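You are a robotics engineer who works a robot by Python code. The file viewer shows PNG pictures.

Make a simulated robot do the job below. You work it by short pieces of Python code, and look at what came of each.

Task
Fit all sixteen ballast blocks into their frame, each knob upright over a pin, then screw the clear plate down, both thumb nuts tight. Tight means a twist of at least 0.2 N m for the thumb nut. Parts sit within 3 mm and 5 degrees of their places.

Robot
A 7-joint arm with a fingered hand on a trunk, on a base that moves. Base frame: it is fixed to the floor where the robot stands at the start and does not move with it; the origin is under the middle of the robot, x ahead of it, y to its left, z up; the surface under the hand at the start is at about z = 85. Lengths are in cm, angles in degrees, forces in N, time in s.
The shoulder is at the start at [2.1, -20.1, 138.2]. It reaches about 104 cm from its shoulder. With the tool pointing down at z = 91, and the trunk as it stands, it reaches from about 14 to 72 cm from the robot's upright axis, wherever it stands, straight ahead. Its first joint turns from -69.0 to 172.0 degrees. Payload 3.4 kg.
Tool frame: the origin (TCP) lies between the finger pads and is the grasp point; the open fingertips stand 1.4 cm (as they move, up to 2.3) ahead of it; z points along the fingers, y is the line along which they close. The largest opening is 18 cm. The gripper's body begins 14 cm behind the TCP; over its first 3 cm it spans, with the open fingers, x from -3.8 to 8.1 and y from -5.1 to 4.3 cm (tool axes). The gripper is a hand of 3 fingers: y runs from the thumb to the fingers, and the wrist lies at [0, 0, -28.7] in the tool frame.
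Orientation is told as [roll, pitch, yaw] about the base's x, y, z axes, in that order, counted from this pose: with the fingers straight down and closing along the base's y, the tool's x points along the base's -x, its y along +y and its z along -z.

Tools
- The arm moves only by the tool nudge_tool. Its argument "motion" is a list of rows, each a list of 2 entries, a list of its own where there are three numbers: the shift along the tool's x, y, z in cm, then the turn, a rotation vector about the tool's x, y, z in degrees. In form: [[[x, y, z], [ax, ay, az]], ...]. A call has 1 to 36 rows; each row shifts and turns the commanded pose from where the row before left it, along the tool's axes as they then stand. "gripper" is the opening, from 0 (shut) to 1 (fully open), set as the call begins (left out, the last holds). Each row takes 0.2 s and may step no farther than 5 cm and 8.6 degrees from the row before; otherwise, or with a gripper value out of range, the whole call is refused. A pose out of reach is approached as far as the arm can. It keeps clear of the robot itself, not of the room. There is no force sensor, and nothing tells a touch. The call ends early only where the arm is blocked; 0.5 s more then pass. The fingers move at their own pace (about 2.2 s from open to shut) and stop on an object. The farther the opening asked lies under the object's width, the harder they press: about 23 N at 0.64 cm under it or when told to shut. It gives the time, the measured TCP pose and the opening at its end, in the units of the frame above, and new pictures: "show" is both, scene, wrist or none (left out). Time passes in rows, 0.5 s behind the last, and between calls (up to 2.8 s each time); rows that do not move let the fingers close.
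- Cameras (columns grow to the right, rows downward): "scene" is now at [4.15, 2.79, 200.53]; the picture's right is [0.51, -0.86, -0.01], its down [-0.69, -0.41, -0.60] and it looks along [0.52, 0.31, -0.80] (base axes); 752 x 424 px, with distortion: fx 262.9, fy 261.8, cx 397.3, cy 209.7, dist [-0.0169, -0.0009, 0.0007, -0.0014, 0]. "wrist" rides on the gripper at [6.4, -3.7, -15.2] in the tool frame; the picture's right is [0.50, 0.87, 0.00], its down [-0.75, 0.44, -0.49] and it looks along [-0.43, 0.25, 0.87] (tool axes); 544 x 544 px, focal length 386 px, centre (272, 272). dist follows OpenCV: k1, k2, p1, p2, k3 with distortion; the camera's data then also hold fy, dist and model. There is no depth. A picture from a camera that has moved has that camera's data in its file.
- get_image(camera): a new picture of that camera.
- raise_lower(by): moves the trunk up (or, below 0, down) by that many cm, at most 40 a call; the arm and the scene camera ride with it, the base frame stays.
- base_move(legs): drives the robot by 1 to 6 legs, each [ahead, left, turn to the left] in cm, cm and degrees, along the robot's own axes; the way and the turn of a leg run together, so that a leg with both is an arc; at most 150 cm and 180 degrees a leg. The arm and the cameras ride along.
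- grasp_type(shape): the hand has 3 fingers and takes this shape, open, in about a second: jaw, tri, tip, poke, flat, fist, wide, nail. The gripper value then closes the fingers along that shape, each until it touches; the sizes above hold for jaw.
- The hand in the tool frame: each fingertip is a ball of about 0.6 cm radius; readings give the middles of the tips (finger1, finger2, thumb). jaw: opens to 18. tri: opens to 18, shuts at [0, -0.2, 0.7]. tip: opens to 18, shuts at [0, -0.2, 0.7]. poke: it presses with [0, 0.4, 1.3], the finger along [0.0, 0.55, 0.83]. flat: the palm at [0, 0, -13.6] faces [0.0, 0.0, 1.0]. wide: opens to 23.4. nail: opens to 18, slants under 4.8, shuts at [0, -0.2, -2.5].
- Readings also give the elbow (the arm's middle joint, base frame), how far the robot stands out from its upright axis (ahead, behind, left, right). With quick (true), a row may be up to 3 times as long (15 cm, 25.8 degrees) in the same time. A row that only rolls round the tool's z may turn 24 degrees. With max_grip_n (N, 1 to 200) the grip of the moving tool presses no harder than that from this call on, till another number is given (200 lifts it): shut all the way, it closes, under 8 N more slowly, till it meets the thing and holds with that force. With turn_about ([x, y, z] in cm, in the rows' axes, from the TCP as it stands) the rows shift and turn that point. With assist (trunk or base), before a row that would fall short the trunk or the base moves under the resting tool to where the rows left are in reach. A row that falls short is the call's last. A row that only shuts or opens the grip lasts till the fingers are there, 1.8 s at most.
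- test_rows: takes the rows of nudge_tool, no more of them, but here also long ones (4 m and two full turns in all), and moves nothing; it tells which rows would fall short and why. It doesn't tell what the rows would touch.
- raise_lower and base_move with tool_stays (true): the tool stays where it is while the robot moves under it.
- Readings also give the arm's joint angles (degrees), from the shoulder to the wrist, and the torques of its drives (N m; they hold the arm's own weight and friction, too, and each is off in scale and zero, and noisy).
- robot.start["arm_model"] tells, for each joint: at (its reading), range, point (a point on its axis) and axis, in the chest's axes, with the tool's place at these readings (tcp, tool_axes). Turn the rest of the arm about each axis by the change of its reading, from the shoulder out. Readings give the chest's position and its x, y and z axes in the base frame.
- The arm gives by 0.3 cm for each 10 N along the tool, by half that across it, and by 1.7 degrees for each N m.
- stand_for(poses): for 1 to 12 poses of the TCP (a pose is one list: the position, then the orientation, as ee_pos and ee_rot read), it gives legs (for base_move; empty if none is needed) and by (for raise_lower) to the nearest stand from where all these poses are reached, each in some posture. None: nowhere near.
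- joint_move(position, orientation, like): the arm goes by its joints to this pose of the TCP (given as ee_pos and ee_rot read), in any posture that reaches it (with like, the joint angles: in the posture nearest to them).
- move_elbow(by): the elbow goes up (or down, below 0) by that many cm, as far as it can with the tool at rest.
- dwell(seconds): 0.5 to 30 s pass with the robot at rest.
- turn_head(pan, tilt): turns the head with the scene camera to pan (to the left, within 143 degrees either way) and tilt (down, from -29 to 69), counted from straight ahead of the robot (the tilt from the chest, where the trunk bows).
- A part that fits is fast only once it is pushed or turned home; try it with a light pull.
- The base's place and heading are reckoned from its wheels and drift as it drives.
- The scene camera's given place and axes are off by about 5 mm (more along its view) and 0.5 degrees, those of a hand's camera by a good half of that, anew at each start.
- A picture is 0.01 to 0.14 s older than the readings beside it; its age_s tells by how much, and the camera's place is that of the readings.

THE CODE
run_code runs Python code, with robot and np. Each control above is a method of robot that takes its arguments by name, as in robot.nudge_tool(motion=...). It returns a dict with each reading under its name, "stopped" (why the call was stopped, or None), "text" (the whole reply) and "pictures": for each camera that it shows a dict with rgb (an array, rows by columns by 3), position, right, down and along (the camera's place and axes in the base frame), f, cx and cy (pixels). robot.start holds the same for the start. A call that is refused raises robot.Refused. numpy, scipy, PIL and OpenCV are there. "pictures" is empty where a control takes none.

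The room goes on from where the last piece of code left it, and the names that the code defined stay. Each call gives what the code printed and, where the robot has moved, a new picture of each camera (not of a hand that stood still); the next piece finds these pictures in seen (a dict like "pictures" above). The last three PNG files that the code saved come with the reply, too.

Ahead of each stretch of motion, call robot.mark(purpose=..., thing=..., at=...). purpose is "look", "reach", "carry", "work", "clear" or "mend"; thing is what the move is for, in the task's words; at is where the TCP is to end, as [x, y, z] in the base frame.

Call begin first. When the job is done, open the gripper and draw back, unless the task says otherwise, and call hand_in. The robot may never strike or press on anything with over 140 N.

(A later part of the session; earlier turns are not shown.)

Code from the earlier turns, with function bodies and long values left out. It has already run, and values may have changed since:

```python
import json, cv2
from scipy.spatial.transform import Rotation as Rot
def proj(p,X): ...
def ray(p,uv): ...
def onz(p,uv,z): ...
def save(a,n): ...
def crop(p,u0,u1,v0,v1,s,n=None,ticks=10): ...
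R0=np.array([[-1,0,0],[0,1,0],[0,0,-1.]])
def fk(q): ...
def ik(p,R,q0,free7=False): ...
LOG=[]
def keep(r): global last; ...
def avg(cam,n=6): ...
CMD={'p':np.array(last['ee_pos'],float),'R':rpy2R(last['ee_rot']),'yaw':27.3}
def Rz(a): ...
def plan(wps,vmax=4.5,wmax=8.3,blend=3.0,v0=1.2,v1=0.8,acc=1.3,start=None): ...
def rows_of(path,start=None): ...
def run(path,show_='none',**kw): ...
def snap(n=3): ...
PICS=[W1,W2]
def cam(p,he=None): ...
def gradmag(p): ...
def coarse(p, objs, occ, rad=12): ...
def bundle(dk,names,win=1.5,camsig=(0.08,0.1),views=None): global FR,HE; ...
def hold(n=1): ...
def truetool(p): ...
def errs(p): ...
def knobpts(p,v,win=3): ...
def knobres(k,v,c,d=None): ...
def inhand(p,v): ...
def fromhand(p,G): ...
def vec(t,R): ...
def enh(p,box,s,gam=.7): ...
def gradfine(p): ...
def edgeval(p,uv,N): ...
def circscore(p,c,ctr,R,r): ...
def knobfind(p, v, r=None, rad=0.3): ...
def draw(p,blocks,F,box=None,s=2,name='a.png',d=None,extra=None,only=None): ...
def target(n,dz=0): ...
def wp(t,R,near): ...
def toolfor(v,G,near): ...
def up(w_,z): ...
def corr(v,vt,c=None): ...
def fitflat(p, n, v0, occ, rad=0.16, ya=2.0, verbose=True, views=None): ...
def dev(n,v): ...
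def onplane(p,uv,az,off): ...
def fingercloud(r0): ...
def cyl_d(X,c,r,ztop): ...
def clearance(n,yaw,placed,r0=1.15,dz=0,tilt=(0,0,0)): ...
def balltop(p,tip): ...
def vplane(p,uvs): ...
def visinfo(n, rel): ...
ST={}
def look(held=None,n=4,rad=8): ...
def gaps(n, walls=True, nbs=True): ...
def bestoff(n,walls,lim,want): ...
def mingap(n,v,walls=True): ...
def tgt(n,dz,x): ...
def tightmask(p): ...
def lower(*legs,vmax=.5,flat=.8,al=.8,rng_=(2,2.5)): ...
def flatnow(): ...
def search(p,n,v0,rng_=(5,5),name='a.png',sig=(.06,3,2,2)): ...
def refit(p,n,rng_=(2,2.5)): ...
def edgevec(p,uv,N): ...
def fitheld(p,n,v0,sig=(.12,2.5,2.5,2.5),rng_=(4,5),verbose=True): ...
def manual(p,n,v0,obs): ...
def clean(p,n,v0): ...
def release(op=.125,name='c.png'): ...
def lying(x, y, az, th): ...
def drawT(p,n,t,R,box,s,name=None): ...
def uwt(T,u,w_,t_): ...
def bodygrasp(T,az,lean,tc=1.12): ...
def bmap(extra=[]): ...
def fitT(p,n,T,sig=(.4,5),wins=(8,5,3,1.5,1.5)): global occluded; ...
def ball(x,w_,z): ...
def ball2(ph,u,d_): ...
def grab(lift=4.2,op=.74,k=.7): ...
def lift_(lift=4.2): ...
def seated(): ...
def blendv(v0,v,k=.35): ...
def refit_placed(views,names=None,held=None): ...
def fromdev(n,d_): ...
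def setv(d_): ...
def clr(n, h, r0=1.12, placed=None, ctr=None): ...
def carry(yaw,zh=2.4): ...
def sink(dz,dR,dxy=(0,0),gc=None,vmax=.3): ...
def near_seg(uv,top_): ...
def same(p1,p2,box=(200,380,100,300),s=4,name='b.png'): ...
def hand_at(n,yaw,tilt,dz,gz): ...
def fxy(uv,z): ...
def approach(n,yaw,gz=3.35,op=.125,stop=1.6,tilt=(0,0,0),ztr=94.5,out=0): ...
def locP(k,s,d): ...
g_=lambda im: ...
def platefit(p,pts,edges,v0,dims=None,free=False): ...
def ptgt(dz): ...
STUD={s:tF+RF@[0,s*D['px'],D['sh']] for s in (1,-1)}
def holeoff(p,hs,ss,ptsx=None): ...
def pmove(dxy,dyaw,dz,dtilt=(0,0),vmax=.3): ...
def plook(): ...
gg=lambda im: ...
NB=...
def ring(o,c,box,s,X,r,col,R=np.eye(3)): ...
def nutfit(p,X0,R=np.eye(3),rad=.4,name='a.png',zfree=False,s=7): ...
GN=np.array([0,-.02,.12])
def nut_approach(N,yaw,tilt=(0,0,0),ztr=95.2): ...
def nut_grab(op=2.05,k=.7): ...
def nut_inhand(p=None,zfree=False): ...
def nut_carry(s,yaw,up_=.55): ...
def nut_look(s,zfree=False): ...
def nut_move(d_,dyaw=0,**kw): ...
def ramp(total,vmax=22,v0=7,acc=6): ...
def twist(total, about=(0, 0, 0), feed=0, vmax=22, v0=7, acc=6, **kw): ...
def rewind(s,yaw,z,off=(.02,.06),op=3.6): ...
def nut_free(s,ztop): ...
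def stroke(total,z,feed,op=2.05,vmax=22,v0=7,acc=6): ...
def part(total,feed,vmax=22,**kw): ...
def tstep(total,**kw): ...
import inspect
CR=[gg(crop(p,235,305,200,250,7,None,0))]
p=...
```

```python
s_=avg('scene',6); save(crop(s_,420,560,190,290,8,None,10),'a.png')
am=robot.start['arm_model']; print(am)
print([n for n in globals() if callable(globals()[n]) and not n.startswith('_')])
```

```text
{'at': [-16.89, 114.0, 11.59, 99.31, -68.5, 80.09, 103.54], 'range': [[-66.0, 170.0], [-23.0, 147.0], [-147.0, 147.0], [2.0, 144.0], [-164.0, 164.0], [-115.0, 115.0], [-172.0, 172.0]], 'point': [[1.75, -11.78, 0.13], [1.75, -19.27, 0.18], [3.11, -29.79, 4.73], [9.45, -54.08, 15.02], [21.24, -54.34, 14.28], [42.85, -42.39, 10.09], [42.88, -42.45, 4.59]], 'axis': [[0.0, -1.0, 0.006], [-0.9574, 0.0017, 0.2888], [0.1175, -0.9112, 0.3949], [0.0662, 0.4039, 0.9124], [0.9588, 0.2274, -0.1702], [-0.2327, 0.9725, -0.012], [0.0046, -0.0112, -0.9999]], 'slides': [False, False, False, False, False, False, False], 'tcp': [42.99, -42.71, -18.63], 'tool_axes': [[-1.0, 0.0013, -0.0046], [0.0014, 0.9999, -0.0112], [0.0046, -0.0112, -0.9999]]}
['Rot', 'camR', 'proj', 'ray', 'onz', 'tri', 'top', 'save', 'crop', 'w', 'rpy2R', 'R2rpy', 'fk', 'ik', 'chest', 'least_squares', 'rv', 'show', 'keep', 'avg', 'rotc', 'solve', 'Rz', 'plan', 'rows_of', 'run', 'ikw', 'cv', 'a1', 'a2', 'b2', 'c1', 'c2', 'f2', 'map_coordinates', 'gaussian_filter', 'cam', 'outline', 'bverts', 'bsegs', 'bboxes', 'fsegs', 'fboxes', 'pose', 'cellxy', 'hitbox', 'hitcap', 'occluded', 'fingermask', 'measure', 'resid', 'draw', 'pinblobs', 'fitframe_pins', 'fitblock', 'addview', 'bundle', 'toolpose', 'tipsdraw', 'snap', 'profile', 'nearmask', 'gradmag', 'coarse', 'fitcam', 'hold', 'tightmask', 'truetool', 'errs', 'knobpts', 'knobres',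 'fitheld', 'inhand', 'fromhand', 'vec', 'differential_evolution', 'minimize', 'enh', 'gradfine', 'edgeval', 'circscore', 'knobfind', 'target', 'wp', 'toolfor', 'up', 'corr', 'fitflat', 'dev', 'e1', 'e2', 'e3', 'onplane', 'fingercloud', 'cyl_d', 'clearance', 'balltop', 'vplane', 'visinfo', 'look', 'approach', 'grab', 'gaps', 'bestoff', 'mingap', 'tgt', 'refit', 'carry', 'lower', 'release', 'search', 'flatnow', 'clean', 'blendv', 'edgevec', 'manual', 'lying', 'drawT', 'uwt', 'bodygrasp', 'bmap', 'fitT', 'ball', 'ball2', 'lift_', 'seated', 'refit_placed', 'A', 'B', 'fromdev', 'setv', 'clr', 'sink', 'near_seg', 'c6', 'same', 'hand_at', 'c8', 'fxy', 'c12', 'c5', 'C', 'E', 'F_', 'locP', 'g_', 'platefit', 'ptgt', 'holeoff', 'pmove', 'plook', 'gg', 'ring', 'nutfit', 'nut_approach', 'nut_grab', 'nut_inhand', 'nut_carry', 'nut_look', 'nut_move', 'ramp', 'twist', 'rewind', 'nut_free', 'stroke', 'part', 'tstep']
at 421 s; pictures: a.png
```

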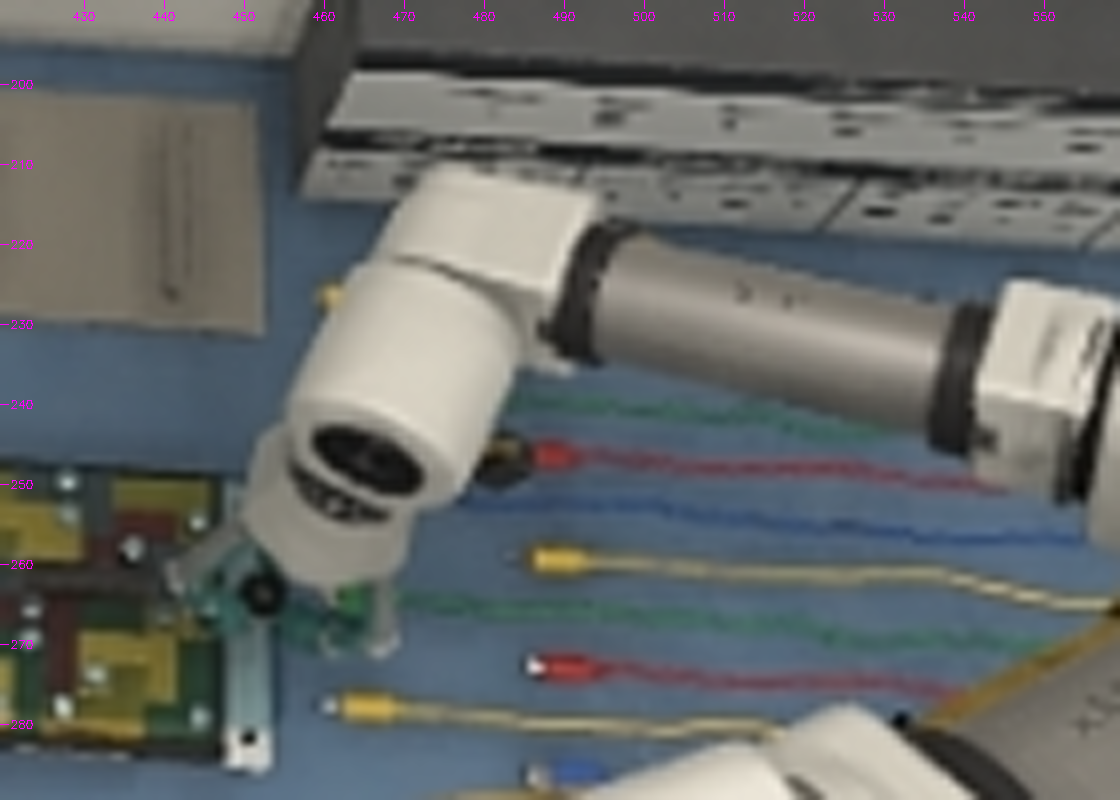

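```python
def armpts(q,r=last):
    P=np.array(am['point'],float); A_=np.array(am['axis'],float); A_/=np.linalg.norm(A_,axis=1)[:,None]
    T=np.eye(4); pts=[];axs=[]
    for i in range(7):
        pts.append((T@np.r_[P[i],1])[:3]); axs.append(T[:3,:3]@A_[i])
        Rm=Rot.from_rotvec(A_[i]*(q[i]-am['at'][i]),degrees=True).as_matrix(); M=np.eye(4); M[:3,:3]=Rm; M[:3,3]=P[i]-Rm@P[i]; T=T@M
    tcp=(T@np.r_[am['tcp'],1])[:3]; Rt=T[:3,:3]@np.array(am['tool_axes']).T
    C_=np.array(r['chest axes']).T; c=np.array(r['chest position'])
    return np.array(pts)@C_.T+c, np.array(axs)@C_.T, C_@tcp+c, C_@Rt
P_,A_,t_,R_=armpts(last['joint angles']); print(P_,A_,t_,last['ee_pos'],last['elbow'])
N=NB.copy(); 
for yaw in (125,):
    R=Rz(yaw)@R0; g=N-R@GN; c=wp(CMD['p'],CMD['R'],CMD['yaw']); w_=(g+[0,0,1.9],yaw,np.zeros(3))
    path=plan([up(c,95.2),up(w_,94.7),w_,(g,yaw,np.zeros(3))],v0=.9,blend=1.8); print(len(path))
    t=robot.test_rows(motion=rows_of(path)); print(t['text'])
```

```text
[[ 16.7   -0.52 138.05]
 [ 20.15  -7.17 138.04]
 [ 25.46 -17.41 138.05]
 [ 40.27 -40.08 136.37]
 [ 46.52 -31.94 130.52]
 [ 47.98  -9.12 120.3 ]
 [ 47.97  -9.15 114.8 ]] [[ 0.46 -0.89 -0.  ]
 [-0.88 -0.46  0.14]
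 [ 0.46 -0.89  0.  ]
 [ 0.47  0.25  0.85]
 [ 0.32  0.85 -0.42]
 [-0.94  0.35  0.  ]
 [-0.   -0.01 -1.  ]] [47.91 -9.27 91.58] [48.25, -9.96, 91.31] [40.32, -40.22, 136.45]
18
every row is in reach
fingertips at the last pose, as now bent (base frame): [[64.1, 43.3, 86.1], [62.2, 45.0, 86.0], [65.2, 45.5, 86.1]]
at 421 s; pictures: scene, wrist
```

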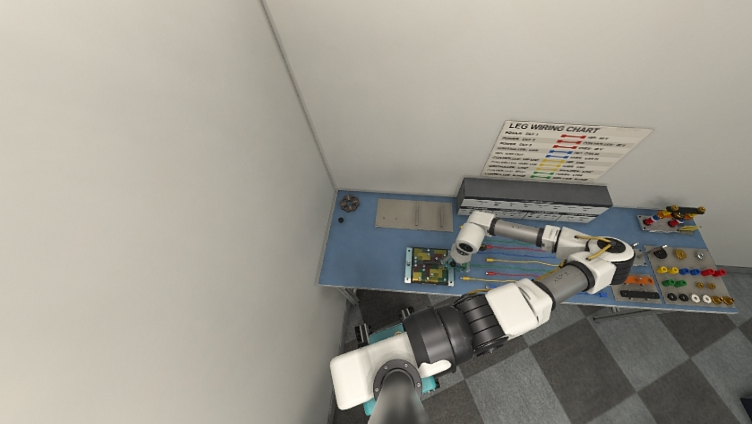

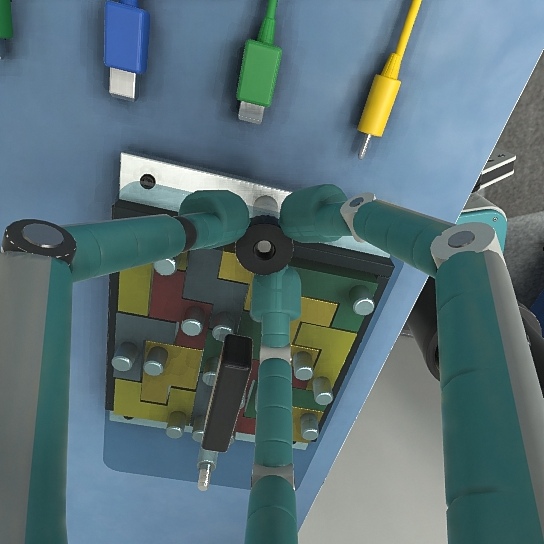

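```python
q=np.array(last['joint angles'],float); c=np.array(last['chest position']); Rc=np.array(last['chest axes']).T
for pp,RR,yy in path:
    q,e=ik(Rc.T@(pp-c),Rc.T@RR,q)
P_,A_,t_,R_=armpts(q); print(q.round(0),e); print(P_,A_)
wall=lambda x: 52.8-0.0835*(80.8-x)
print('wall gap',[round(wall(p_[0])-p_[1],1) for p_ in P_])
s_=avg('scene',6); save(crop(s_,300,400,170,300,8,None,10),'a.png')
```

```text
[ 72.  -1. -92.  32. -98.  74.  27.] 0.004348194166341719
[[ 16.7   -0.52 138.05]
 [ 20.14  -7.17 138.04]
 [ 29.81  -1.99 134.44]
 [ 50.84  12.88 125.92]
 [ 58.71  20.91 122.28]
 [ 63.73  44.49 115.49]
 [ 63.73  44.49 109.99]] [[ 0.46 -0.89 -0.  ]
 [-0.28 -0.14 -0.95]
 [ 0.84  0.45 -0.31]
 [ 0.26  0.18  0.95]
 [ 0.45  0.85 -0.28]
 [-0.88  0.47  0.  ]
 [ 0.    0.   -1.  ]]
wall gap [np.float64(48.0), np.float64(54.9), np.float64(50.5), np.float64(37.4), np.float64(30.0), np.float64(6.9), np.float64(6.9)]
(r0)
at 421 s; pictures: a.png
```

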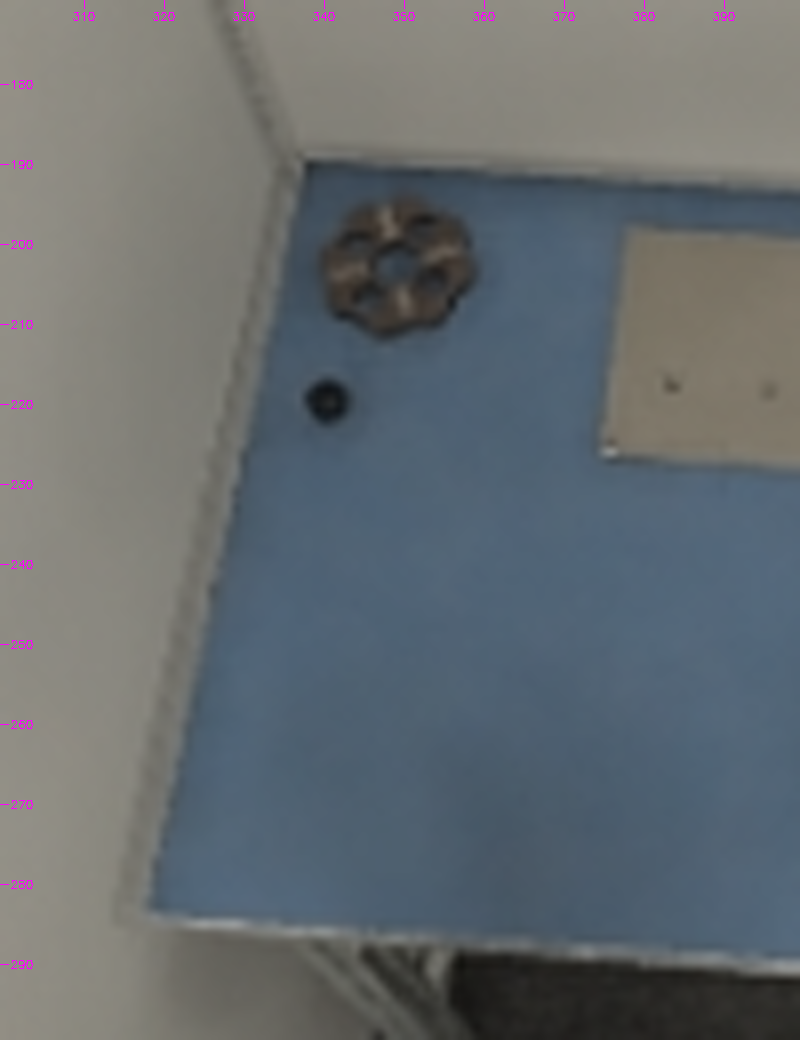

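```python
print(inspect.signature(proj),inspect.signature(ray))
P_,A_,t_,R_=armpts(last['joint angles']); W=P_[5]+(np.array(last['ee_pos'])-t_)
for k in (0,2,3,4,5,6): print(k,proj(s_,W+A_[5]*k))
n_=np.cross(A_[5],[0,0,1.]); 
for k in (-5,-4,4,5): print('side',k,proj(s_,W+n_*k),proj(s_,W+n_*k+A_[5]*4))
for z in (12,14,17,20,23): print('axis',z,proj(s_,np.array(last['ee_pos'])+[0,0,z]),proj(s_,np.array(last['ee_pos'])+[0,0,z]+n_*4),proj(s_,np.array(last['ee_pos'])+[0,0,z]-n_*4))
```

```text
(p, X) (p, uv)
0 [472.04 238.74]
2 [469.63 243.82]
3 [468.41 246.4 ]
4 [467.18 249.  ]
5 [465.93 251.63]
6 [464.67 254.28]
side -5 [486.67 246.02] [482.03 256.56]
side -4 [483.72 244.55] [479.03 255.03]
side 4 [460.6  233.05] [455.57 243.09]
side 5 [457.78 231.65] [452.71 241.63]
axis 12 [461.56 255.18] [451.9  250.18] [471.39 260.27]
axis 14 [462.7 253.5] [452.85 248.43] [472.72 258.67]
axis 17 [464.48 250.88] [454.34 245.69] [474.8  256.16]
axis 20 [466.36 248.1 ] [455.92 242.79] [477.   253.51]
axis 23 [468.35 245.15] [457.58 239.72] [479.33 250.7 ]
at 421 s; pictures: none, as the robot has not moved
```

```python
robot.mark(purpose='clear',thing='right thumb nut',at=[48.46,-9.68,94.5])
p0=CMD['p'].copy()
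run(hold()+[(p0+[0,0,.8],CMD['R'],CMD['yaw'])],gripper=3.7/18,max_grip_n=200); print(last['fingertips'],last['joint torques'])
pR=snap(4)
nut_approach(NB,125,tilt=(3,0,0))
save(gg(crop(ST['p'],190,350,150,310,6,None,10)),'a.png'); save(gg(crop(pR,215,325,175,295,8,None,10)),'b.png')
```

```text
t 423.0 pos [48.34, -9.6, 92.19] rot [0.2, -0.1, 77.8] err [-0.12  0.08  0.03] [ 0.14  0.17 -0.2 ] open 3.76 q [-7.4, 91.5, -24.0, 128.1, -109.6, 64.8, 81.8]
[[2.18, 1.29, 0.7], [-2.02, 1.3, 0.64], [0.08, -2.49, 0.65]] [5.75, 16.03, 5.87, 2.82, 0.78, -0.14, 0.03]
t 427.8 pos [63.92, 44.38, 88.65] rot [-1.7, -2.6, 124.4] err [ 0.19 -0.12 -0.02] [ 0.11  0.1  -0.64] open 3.76 q [60.9, 2.3, -57.5, 44.3, -130.3, 85.3, 26.8]
[[2.18, 1.29, 0.7], [-2.08, 1.16, 0.69], [0.08, -2.49, 0.65]]
nut [63.68 44.32 86.65] to go [-0.25 -0.17 -1.87] true-cmd [ 0.17 -0.02 -0.03]
at 428 s; pictures: scene, wrist, a.png, b.png
```

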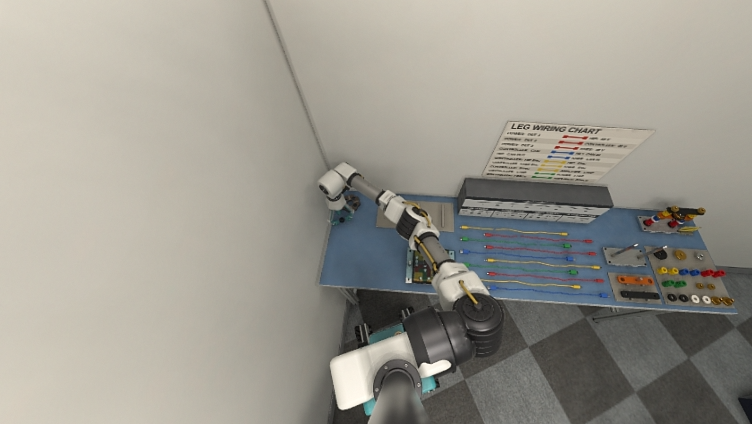

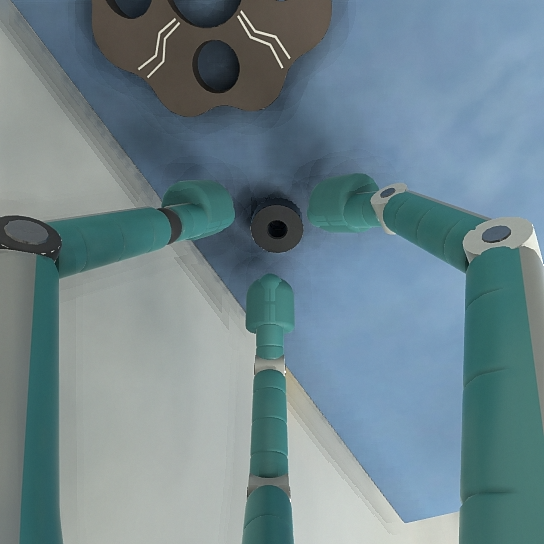

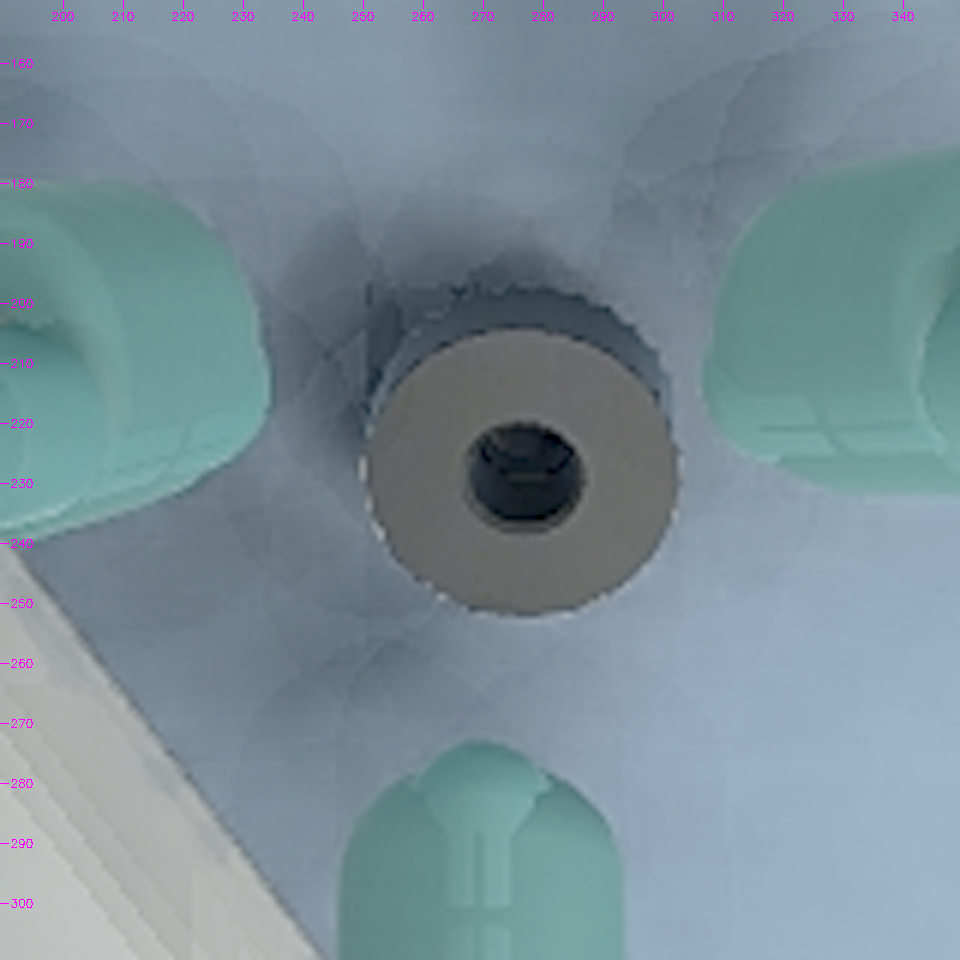

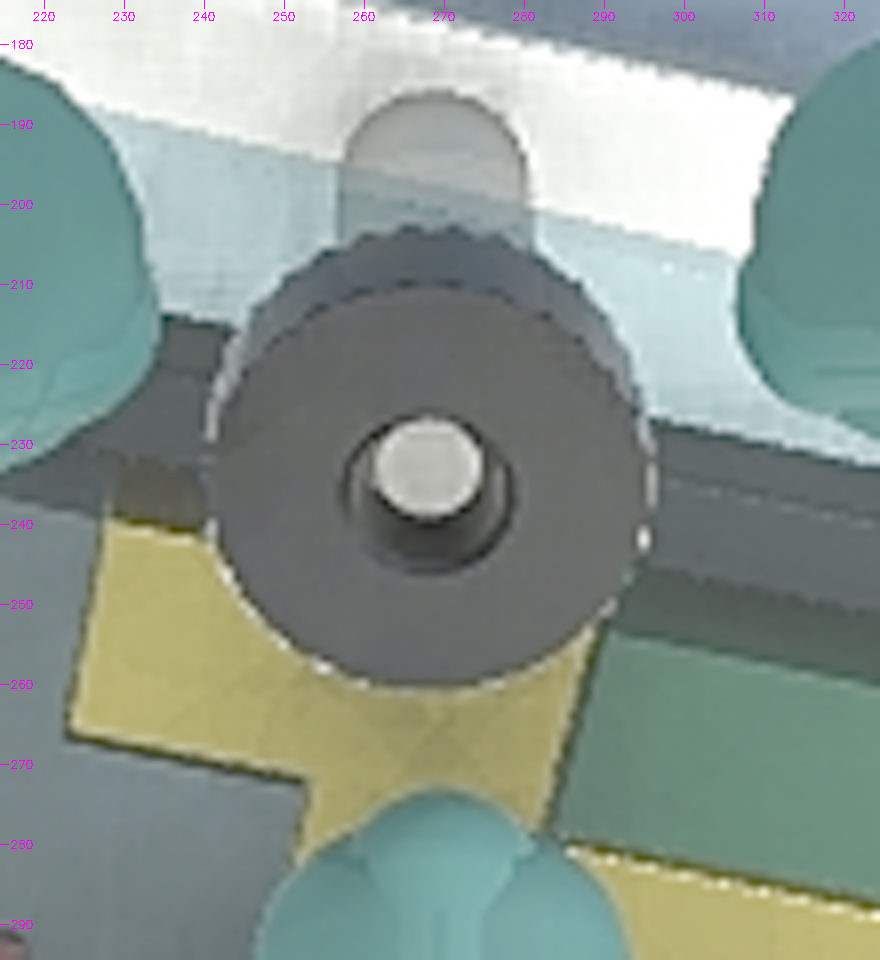

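```python
p=ST['p']; print('size check',nutfit(p,NB,zfree=True,name=None))
c=wp(CMD['p'],CMD['R'],CMD['yaw']); d_=ST['d'].copy(); d_[:2]*=.85
run(plan([(c[0]+d_,c[1],np.array([2.,0,0]))],vmax=1,v0=.7,v1=.45))
r=run(hold(),gripper=2.05/18,max_grip_n=200); print(r['fingertips'])
X=nut_inhand(); RG=CMD['R'].copy(); YG=CMD['yaw']
save(gg(crop(ST['p'],190,350,170,320,6,None,10)),'a.png')
```

```text
size check [63.56 44.4  86.34]
t 429.0 pos [63.74, 44.43, 86.72] rot [-1.1, -1.7, 124.5] err [ 0.22  0.08 -0.08] [ 0.02  0.07 -0.52] open 3.76 q [60.4, 0.9, -58.2, 41.0, -131.1, 83.8, 25.9]
t 430.1 pos [63.79, 44.4, 86.7] rot [-1.1, -1.7, 124.5] err [ 0.27  0.05 -0.1 ] [ 0.02  0.07 -0.52] open 2.43 q [60.4, 0.9, -58.2, 41.0, -131.0, 83.7, 25.9]
[[1.43, 0.88, 0.74], [-1.4, 0.91, 0.65], [0.09, -1.56, 0.59]]
nut in hand [-0.03  0.13  0.12] at [63.44 44.31 86.44]
at 430 s; pictures: scene, wrist, a.png
```

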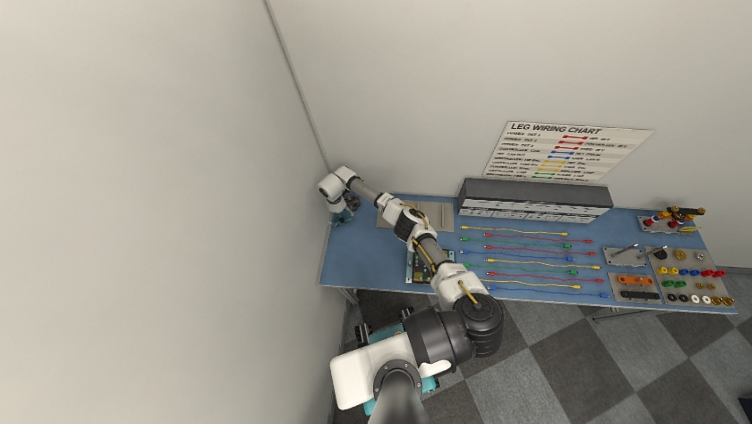

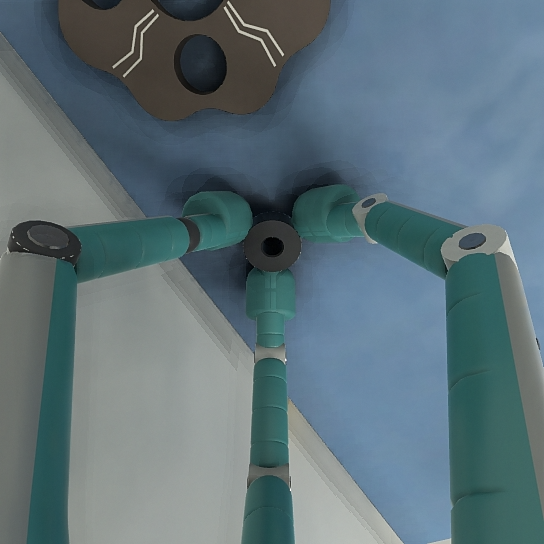

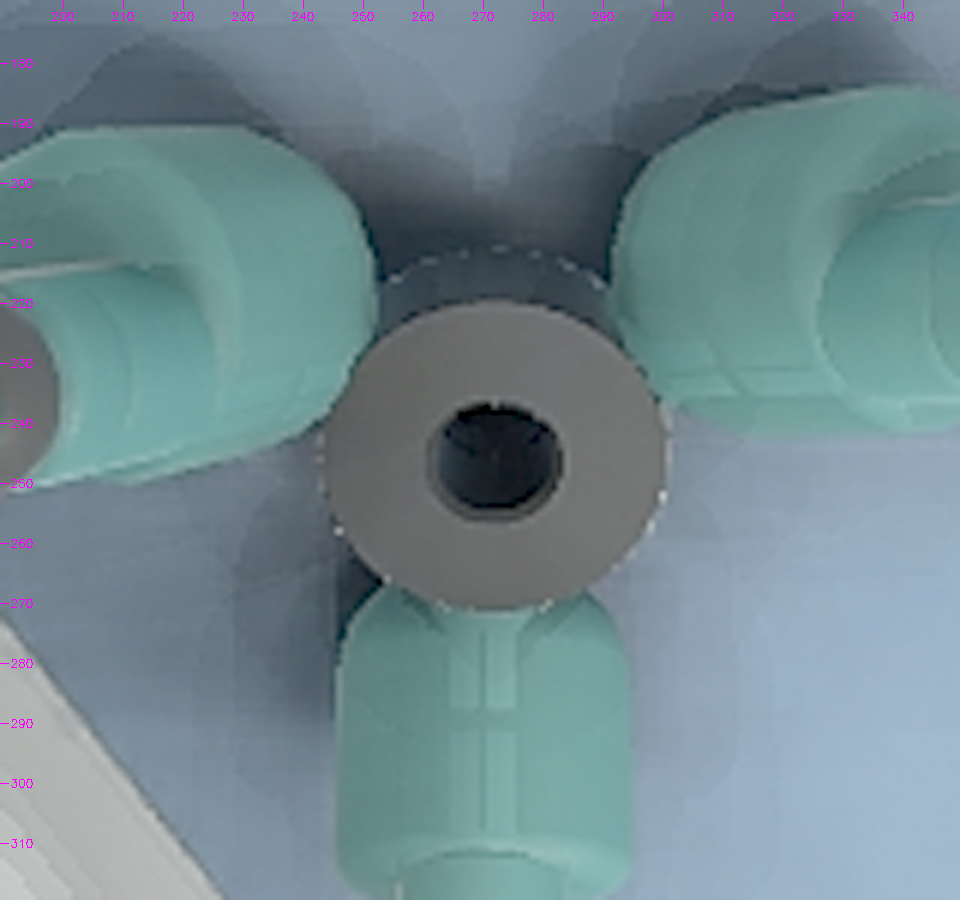

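```python
s=1; yaw=330; tl=Rz(yaw-YG)@np.array([1.,0,0])
R=Rot.from_rotvec(tl,degrees=True).as_matrix()@Rz(yaw)@R0; g=STUD[s]+[0,0,1.47+.6]-R@ST['gn']; w_=(g-[.08,0,0],yaw,tl)
c=wp(CMD['p'],CMD['R'],CMD['yaw']); u_=(c[0]+[0,-.8,7.5],c[1],c[2])
path=plan([u_,up(w_,95.4),w_],v0=.6,acc=.9,v1=.35,vmax=4,blend=2); print(len(path))
rows=rows_of(path); t=robot.test_rows(motion=rows[:36]); print(t['text'])
if t['text'].startswith('every row'):
    robot.mark(purpose='carry',thing='second thumb nut',at=(g-[0,0,.6]).round(2).tolist())
    r=run(path); print(r['fingertips'],r["joints allow a turn about the tool's z of"])
    X=nut_look(s); save(gg(crop(ST['p'],190,350,150,320,6,None,10)),'a.png')
```

```text
32
every row is in reach
fingertips at the last pose, as now bent (base frame): [[45.9, 10.7, 92.3], [48.4, 9.3, 92.4], [46.0, 7.9, 92.4]]
t 437.1 pos [46.74, 9.11, 93.14] rot [-0.9, -0.9, -30.3] err [ 0.02 -0.04  0.03] [-0.32  0.09 -0.31] open 2.43 q [60.0, 57.0, -82.3, 123.9, -113.7, 85.7, -145.4]
[[1.54, 0.86, 0.62], [-1.42, 0.8, 0.57], [-0.07, -1.61, 0.65]] [340.0, -30.0]
(array([-0.1 ,  0.21, -0.1 ,  0.12,  0.2 ,  0.15]), 554, np.float64(0.45))
true-cmd [0.16 0.05 0.04] [ 0.08  0.47 -0.38]
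nut in hand [-0.06  0.05  0.12] at [46.97  9.22 93.03]
nut top - stud top [ 0.07 -0.03  2.11]
at 437 s; pictures: scene, wrist, a.png
```

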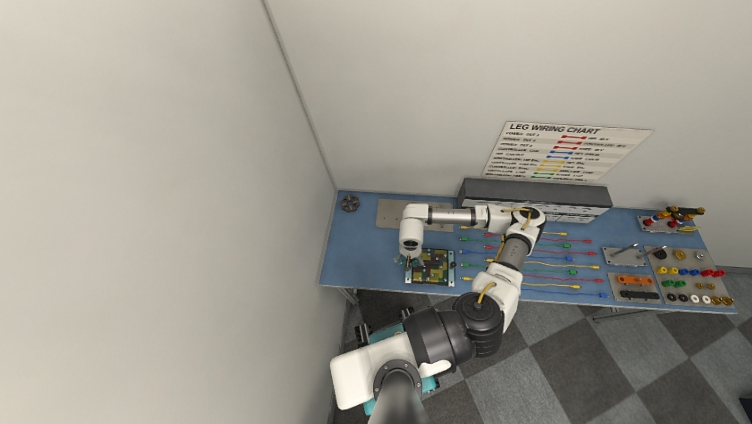

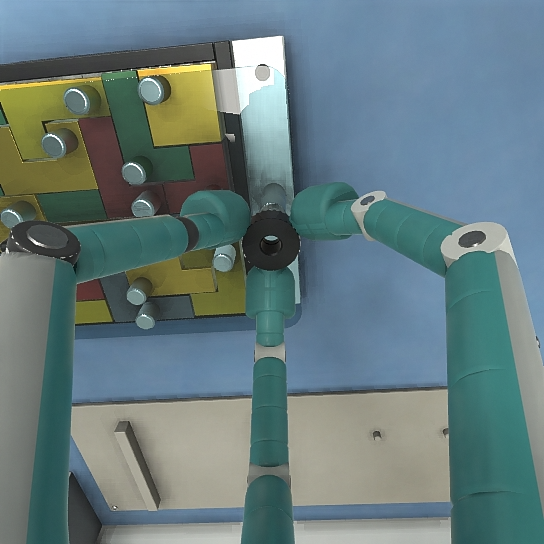

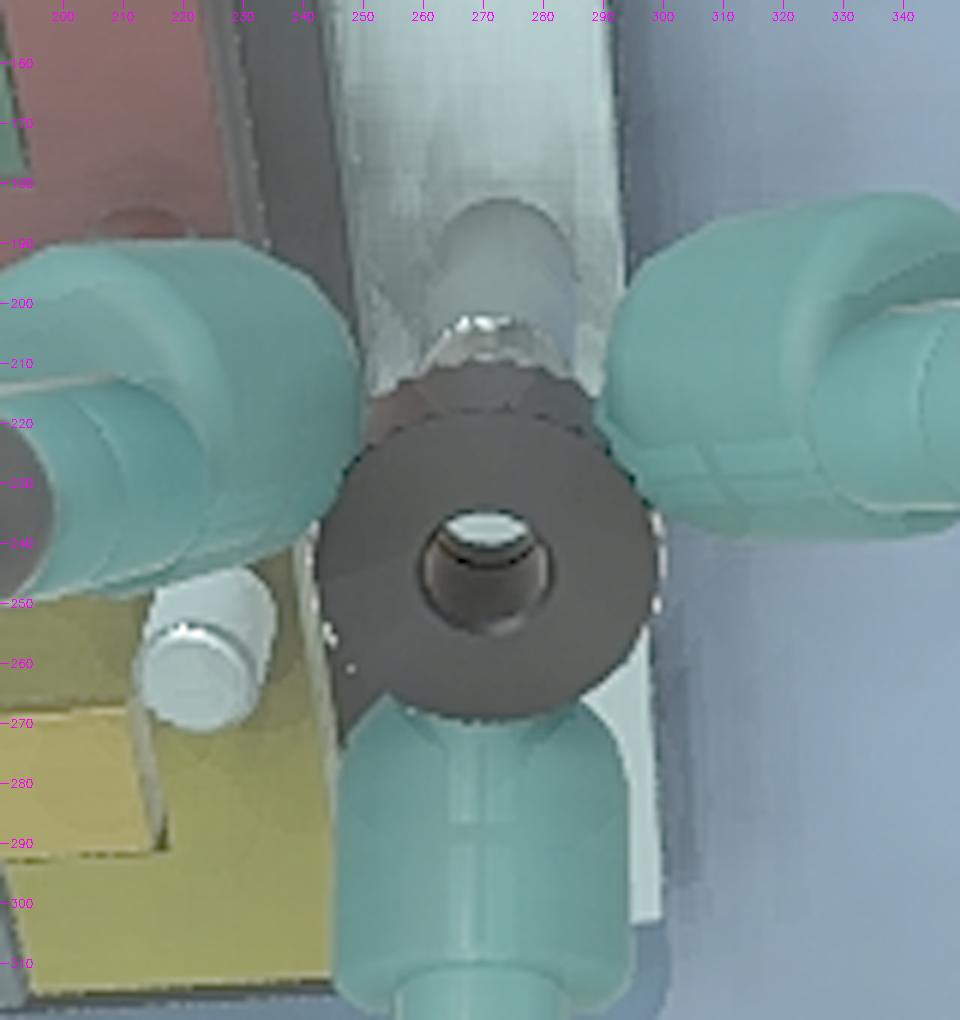

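```python
p=ST['p']; c=cam(p); sc=10; u0,v0=235,175
o=gg(crop(p,u0,u0+75,v0,v0+100,sc,None,10)).copy()
def circ(o,c,C_,r,col,u0,v0,sc):
    for t_ in np.linspace(0,2*np.pi,40,endpoint=False):
        uv=proj(c,np.array(C_)+[r*np.cos(t_),r*np.sin(t_),0]); cv2.circle(o,(int((uv[0]-u0+.5)*sc),int((uv[1]-v0+.5)*sc)),1,col,-1)
S=STUD[1]
circ(o,c,S,.32,(255,0,0),u0,v0,sc); circ(o,c,np.r_[S[:2],89.85],.45,(0,255,0),u0,v0,sc); circ(o,c,np.r_[S[:2],89.45],.7,(255,255,0),u0,v0,sc); circ(o,c,np.r_[S[:2],85.9],.7,(0,0,255),u0,v0,sc); circ(o,c,ST['X'],1.28,(255,0,255),u0,v0,sc)
# the same stage with the first nut
cand=[q for q in PICS if 'cmd' in q and np.linalg.norm(q['cmd']['p'][:2]-STUD[-1][:2])<.5 and 92.5<q['cmd']['p'][2]<93.4 and q['read']['opening']<2.8]
print([(q['read']['time_s'],q['cmd']['p']) for q in cand])
q=cand[0]; c2=cam(q); o2=gg(crop(q,u0,u0+75,v0,v0+100,sc,None,10)).copy(); S=STUD[-1]
circ(o2,c2,S,.32,(255,0,0),u0,v0,sc); circ(o2,c2,np.r_[S[:2],89.85],.45,(0,255,0),u0,v0,sc); circ(o2,c2,np.r_[S[:2],89.45],.7,(255,255,0),u0,v0,sc); circ(o2,c2,np.r_[S[:2],85.9],.7,(0,0,255),u0,v0,sc)
save(np.hstack([o,o2]),'a.png')
```

```text
[(334.3, array([48.31, -9.49, 93.06])), (335.3, array([48.36, -9.39, 92.6 ]))]
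at 437 s; pictures: a.png
```

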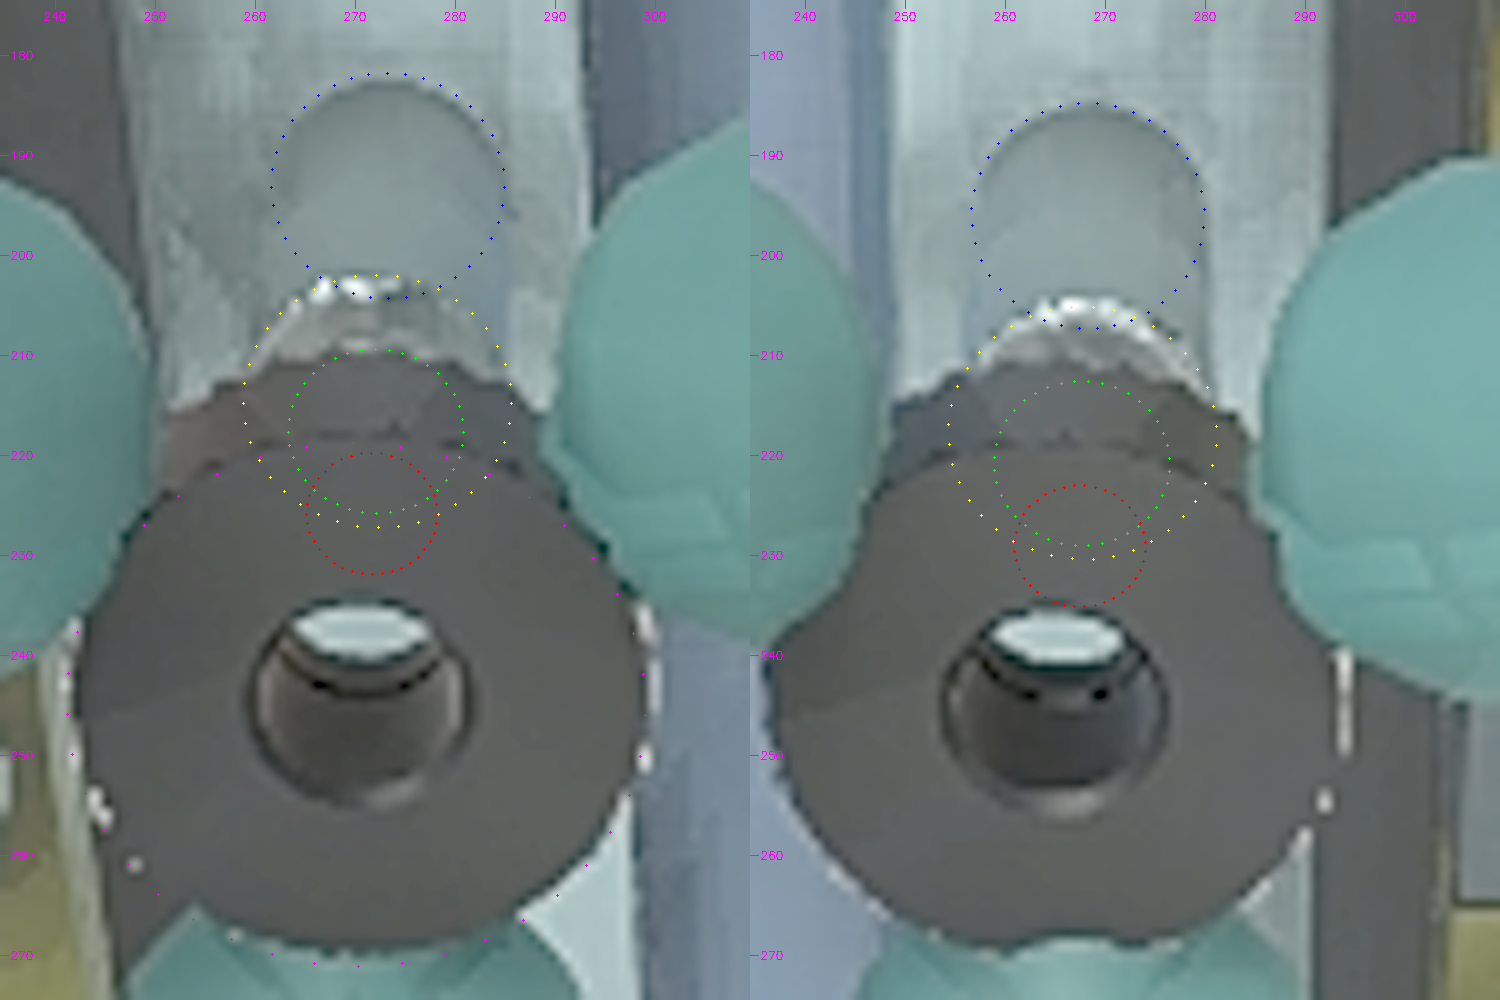

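```python
d_=STUD[s]+[0,0,1.55]-ST['X']; print(d_)
nut_move(d_); X=nut_look(s)
save(gg(crop(ST['p'],215,325,175,295,8,None,10)),'a.png')
```

```text
[-0.07  0.03 -0.56]
t 438.1 pos [46.72, 9.06, 92.53] rot [-0.9, -0.9, -30.3] err [ 0.06 -0.12 -0.02] [-0.32  0.09 -0.31] open 2.43 q [59.5, 56.8, -82.6, 123.6, -114.4, 85.3, -145.2]
(array([-0.25,  0.06,  0.01,  0.23,  0.4 ,  0.32]), 539, np.float64(0.45))
true-cmd [0.06 0.05 0.02] [ 0.24  0.48 -0.44]
nut in hand [ 0.02 -0.    0.12] at [46.71  9.23 92.45]
nut top - stud top [-0.19 -0.02  1.53]
at 438 s; pictures: scene, wrist, a.png
```

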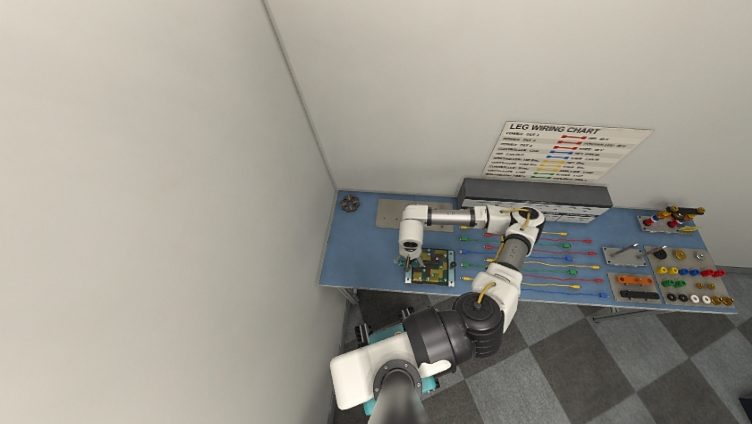

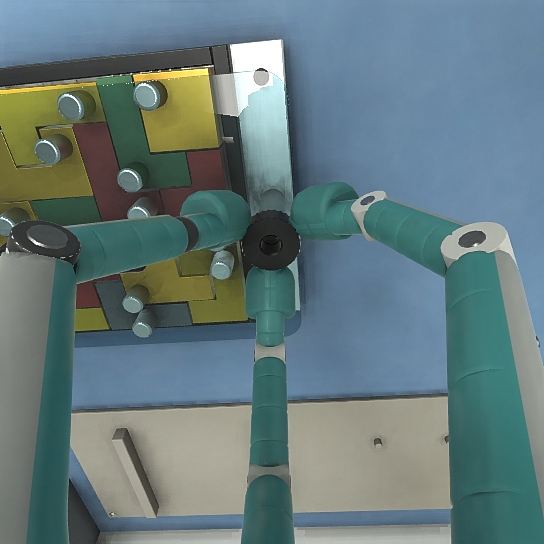

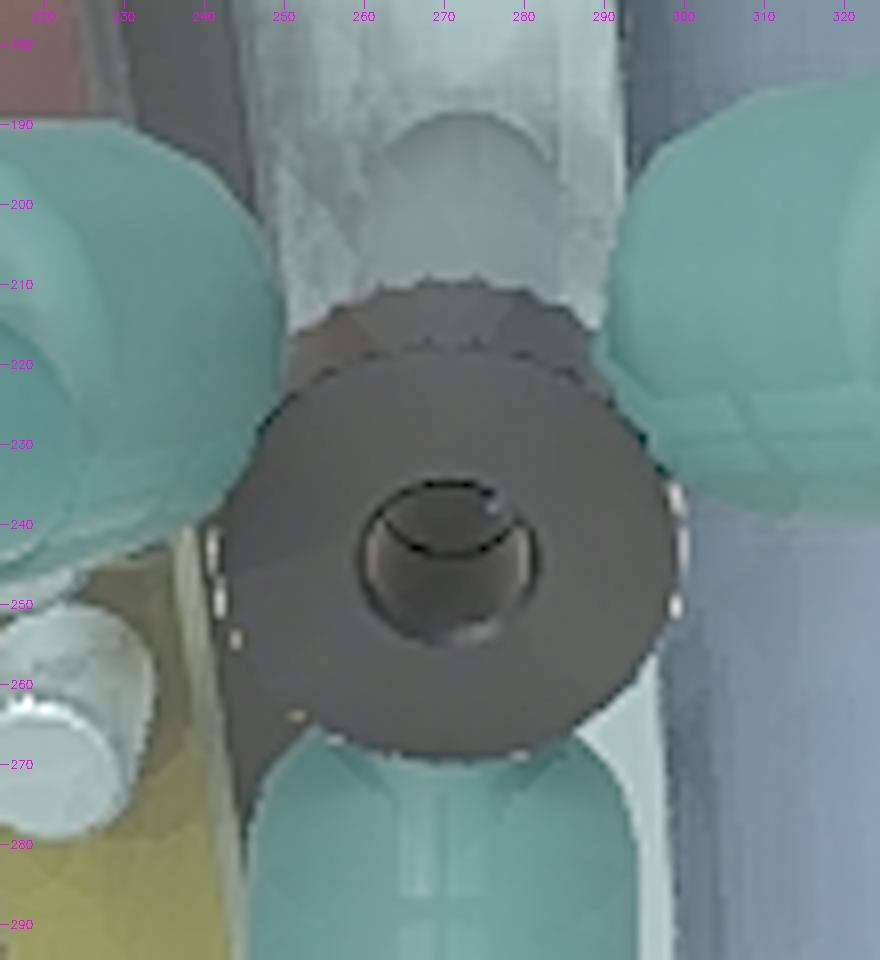

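```python
p=ST['p']; c=cam(p); tt,RR=truetool(p)
def bore_at(c,uv,z): 
    return onz(c,np.array(uv,float),z)
print(bore_at(c,(270.7,244.6),tt[2]-.12)-STUD[1], 'tool',tt)
o=gg(crop(p,u0,u0+75,v0,v0+100,sc,None,10)).copy(); S=STUD[1]
circ(o,c,S,.32,(255,0,0),u0,v0,sc); circ(o,c,np.r_[S[:2],85.9],.7,(0,0,255),u0,v0,sc); circ(o,c,ST['X'],1.28,(255,0,255),u0,v0,sc); circ(o,c,ST['X'],.48,(255,0,255),u0,v0,sc);circ(o,c,np.r_[S[:2],ST['X'][2]],.48,(0,255,0),u0,v0,sc)
q=cand[1]; c2=cam(q); t2,R2=truetool(q); o2=gg(crop(q,u0,u0+75,v0,v0+100,sc,None,10)).copy(); S=STUD[-1]
circ(o2,c2,S,.32,(255,0,0),u0,v0,sc); circ(o2,c2,np.r_[S[:2],85.9],.7,(0,0,255),u0,v0,sc); circ(o2,c2,np.r_[S[:2],t2[2]-.12],.48,(0,255,0),u0,v0,sc)
save(np.hstack([o,o2]),'a.png')
for r in LOG:
    if 333<r['time_s']<343: print(r['time_s'],r['ee_pos'],r.get('cmd',{}).get('p'),r['opening'],r['joint torques'],r['fingertips'])
```

```text
[-0.17  0.02  1.53] tool [46.72  9.23 92.57]
334.3 [48.24, -9.44, 93.05] [48.31 -9.49 93.06] 2.58 [7.18, 12.89, 5.93, 2.09, 0.55, 0.0, 0.07] [[1.17, 0.67, 0.6], [-1.36, 0.71, 0.57], [0.07, -1.74, 0.54]]
335.3 [48.22, -9.37, 92.57] [48.36 -9.39 92.6 ] 2.58 [7.56, 12.84, 5.38, 1.84, 0.59, -0.14, 0.03] [[1.17, 0.67, 0.6], [-1.36, 0.71, 0.57], [0.07, -1.74, 0.54]]
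336.4 [48.48, -9.4, 92.31] [48.4  -9.41 92.18] 2.54 [7.41, 11.79, 5.63, 2.23, 0.62, -0.08, 0.03] [[1.17, 0.67, 0.6], [-1.36, 0.71, 0.57], [0.07, -1.74, 0.54]]
341.7 [48.29, -9.4, 92.01] [48.28 -9.48 92.08] 2.58 [5.63, 15.67, 5.87, 2.6, 0.86, -0.13, 0.06] [[1.17, 0.67, 0.6], [-1.36, 0.71, 0.57], [0.07, -1.74, 0.54]]
at 438 s; pictures: a.png
```

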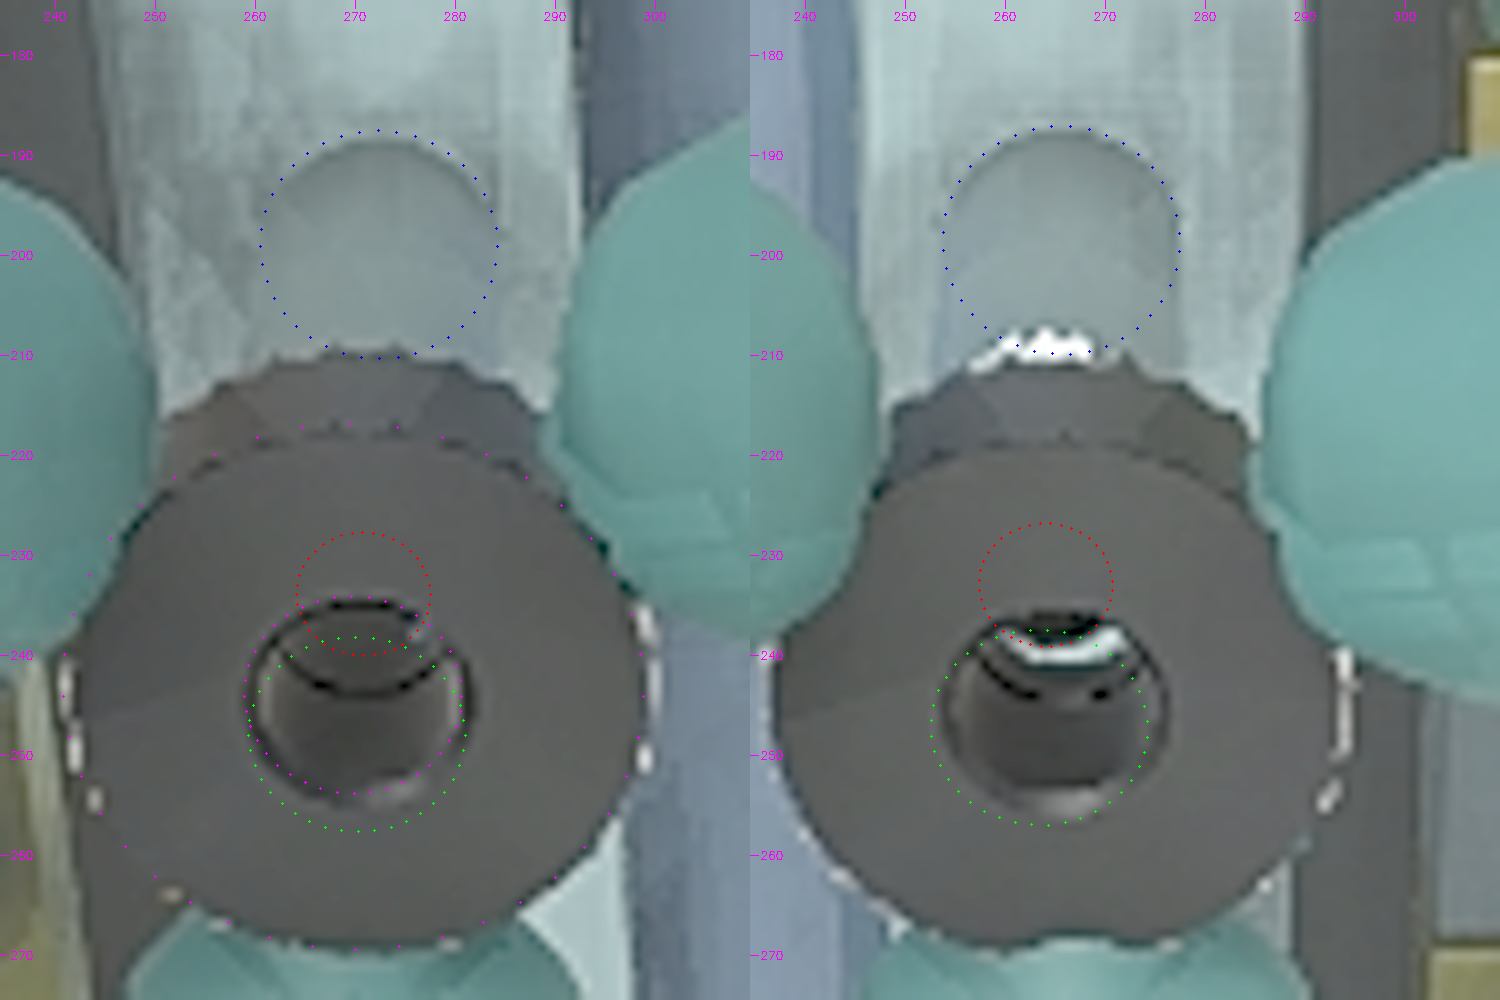

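```python
robot.mark(purpose='work',thing='second thumb nut',at=(CMD['p']+[.15,0,-.42]).round(2).tolist())
p0=CMD['p'].copy(); R_=CMD['R']; y_=CMD['yaw']
r=run([(p0+d,R_,y_) for d in ([.13,0,-.02],[.15,-.01,-.12],[.15,-.01,-.28],[.15,-.01,-.42])]); print(r['joint torques'],r['fingertips'])
X=nut_look(s); p=ST['p']; c=cam(p); tt,RR=truetool(p)
o=gg(crop(p,u0,u0+75,v0,v0+100,sc,None,10)).copy(); S=STUD[1]
circ(o,c,S,.32,(255,0,0),u0,v0,sc); circ(o,c,np.r_[S[:2],85.9],.7,(0,0,255),u0,v0,sc); circ(o,c,np.r_[S[:2],ST['X'][2]],.48,(0,255,0),u0,v0,sc)
q=[q for q in PICS if 'read' in q and abs(q['read']['time_s']-336.4)<.2]
if q:
    q=q[0]; c2=cam(q); t2,R2=truetool(q); o2=gg(crop(q,u0,u0+75,v0,v0+100,sc,None,10)).copy(); S=STUD[-1]
    circ(o2,c2,S,.32,(255,0,0),u0,v0,sc); circ(o2,c2,np.r_[S[:2],t2[2]-.12],.48,(0,255,0),u0,v0,sc); o=np.hstack([o,o2]); print('first nut',t2)
print(tt); save(o,'a.png')
```

```text
t 439.4 pos [46.9, 9.28, 92.07] rot [-0.9, -0.9, -30.3] err [ 0.09  0.11 -0.06] [-0.32  0.09 -0.31] open 2.43 q [59.2, 56.7, -82.8, 123.0, -114.7, 84.8, -145.6]
[13.48, 3.82, 6.8, 3.27, 0.77, -0.18, 0.02] [[1.54, 0.86, 0.62], [-1.42, 0.8, 0.57], [-0.07, -1.61, 0.65]]
(array([-0.09,  0.13, -0.05,  0.17,  0.35,  0.16]), 545, np.float64(0.45))
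true-cmd [ 0.13  0.06 -0.  ] [ 0.19  0.43 -0.41]
nut in hand [ 0.01 -0.01  0.12] at [46.93  9.23 92.01]
nut top - stud top [ 0.03 -0.02  1.09]
first nut [48.48 -9.42 92.13]
[46.94  9.23 92.13]
at 439 s; pictures: scene, wrist, a.png
```

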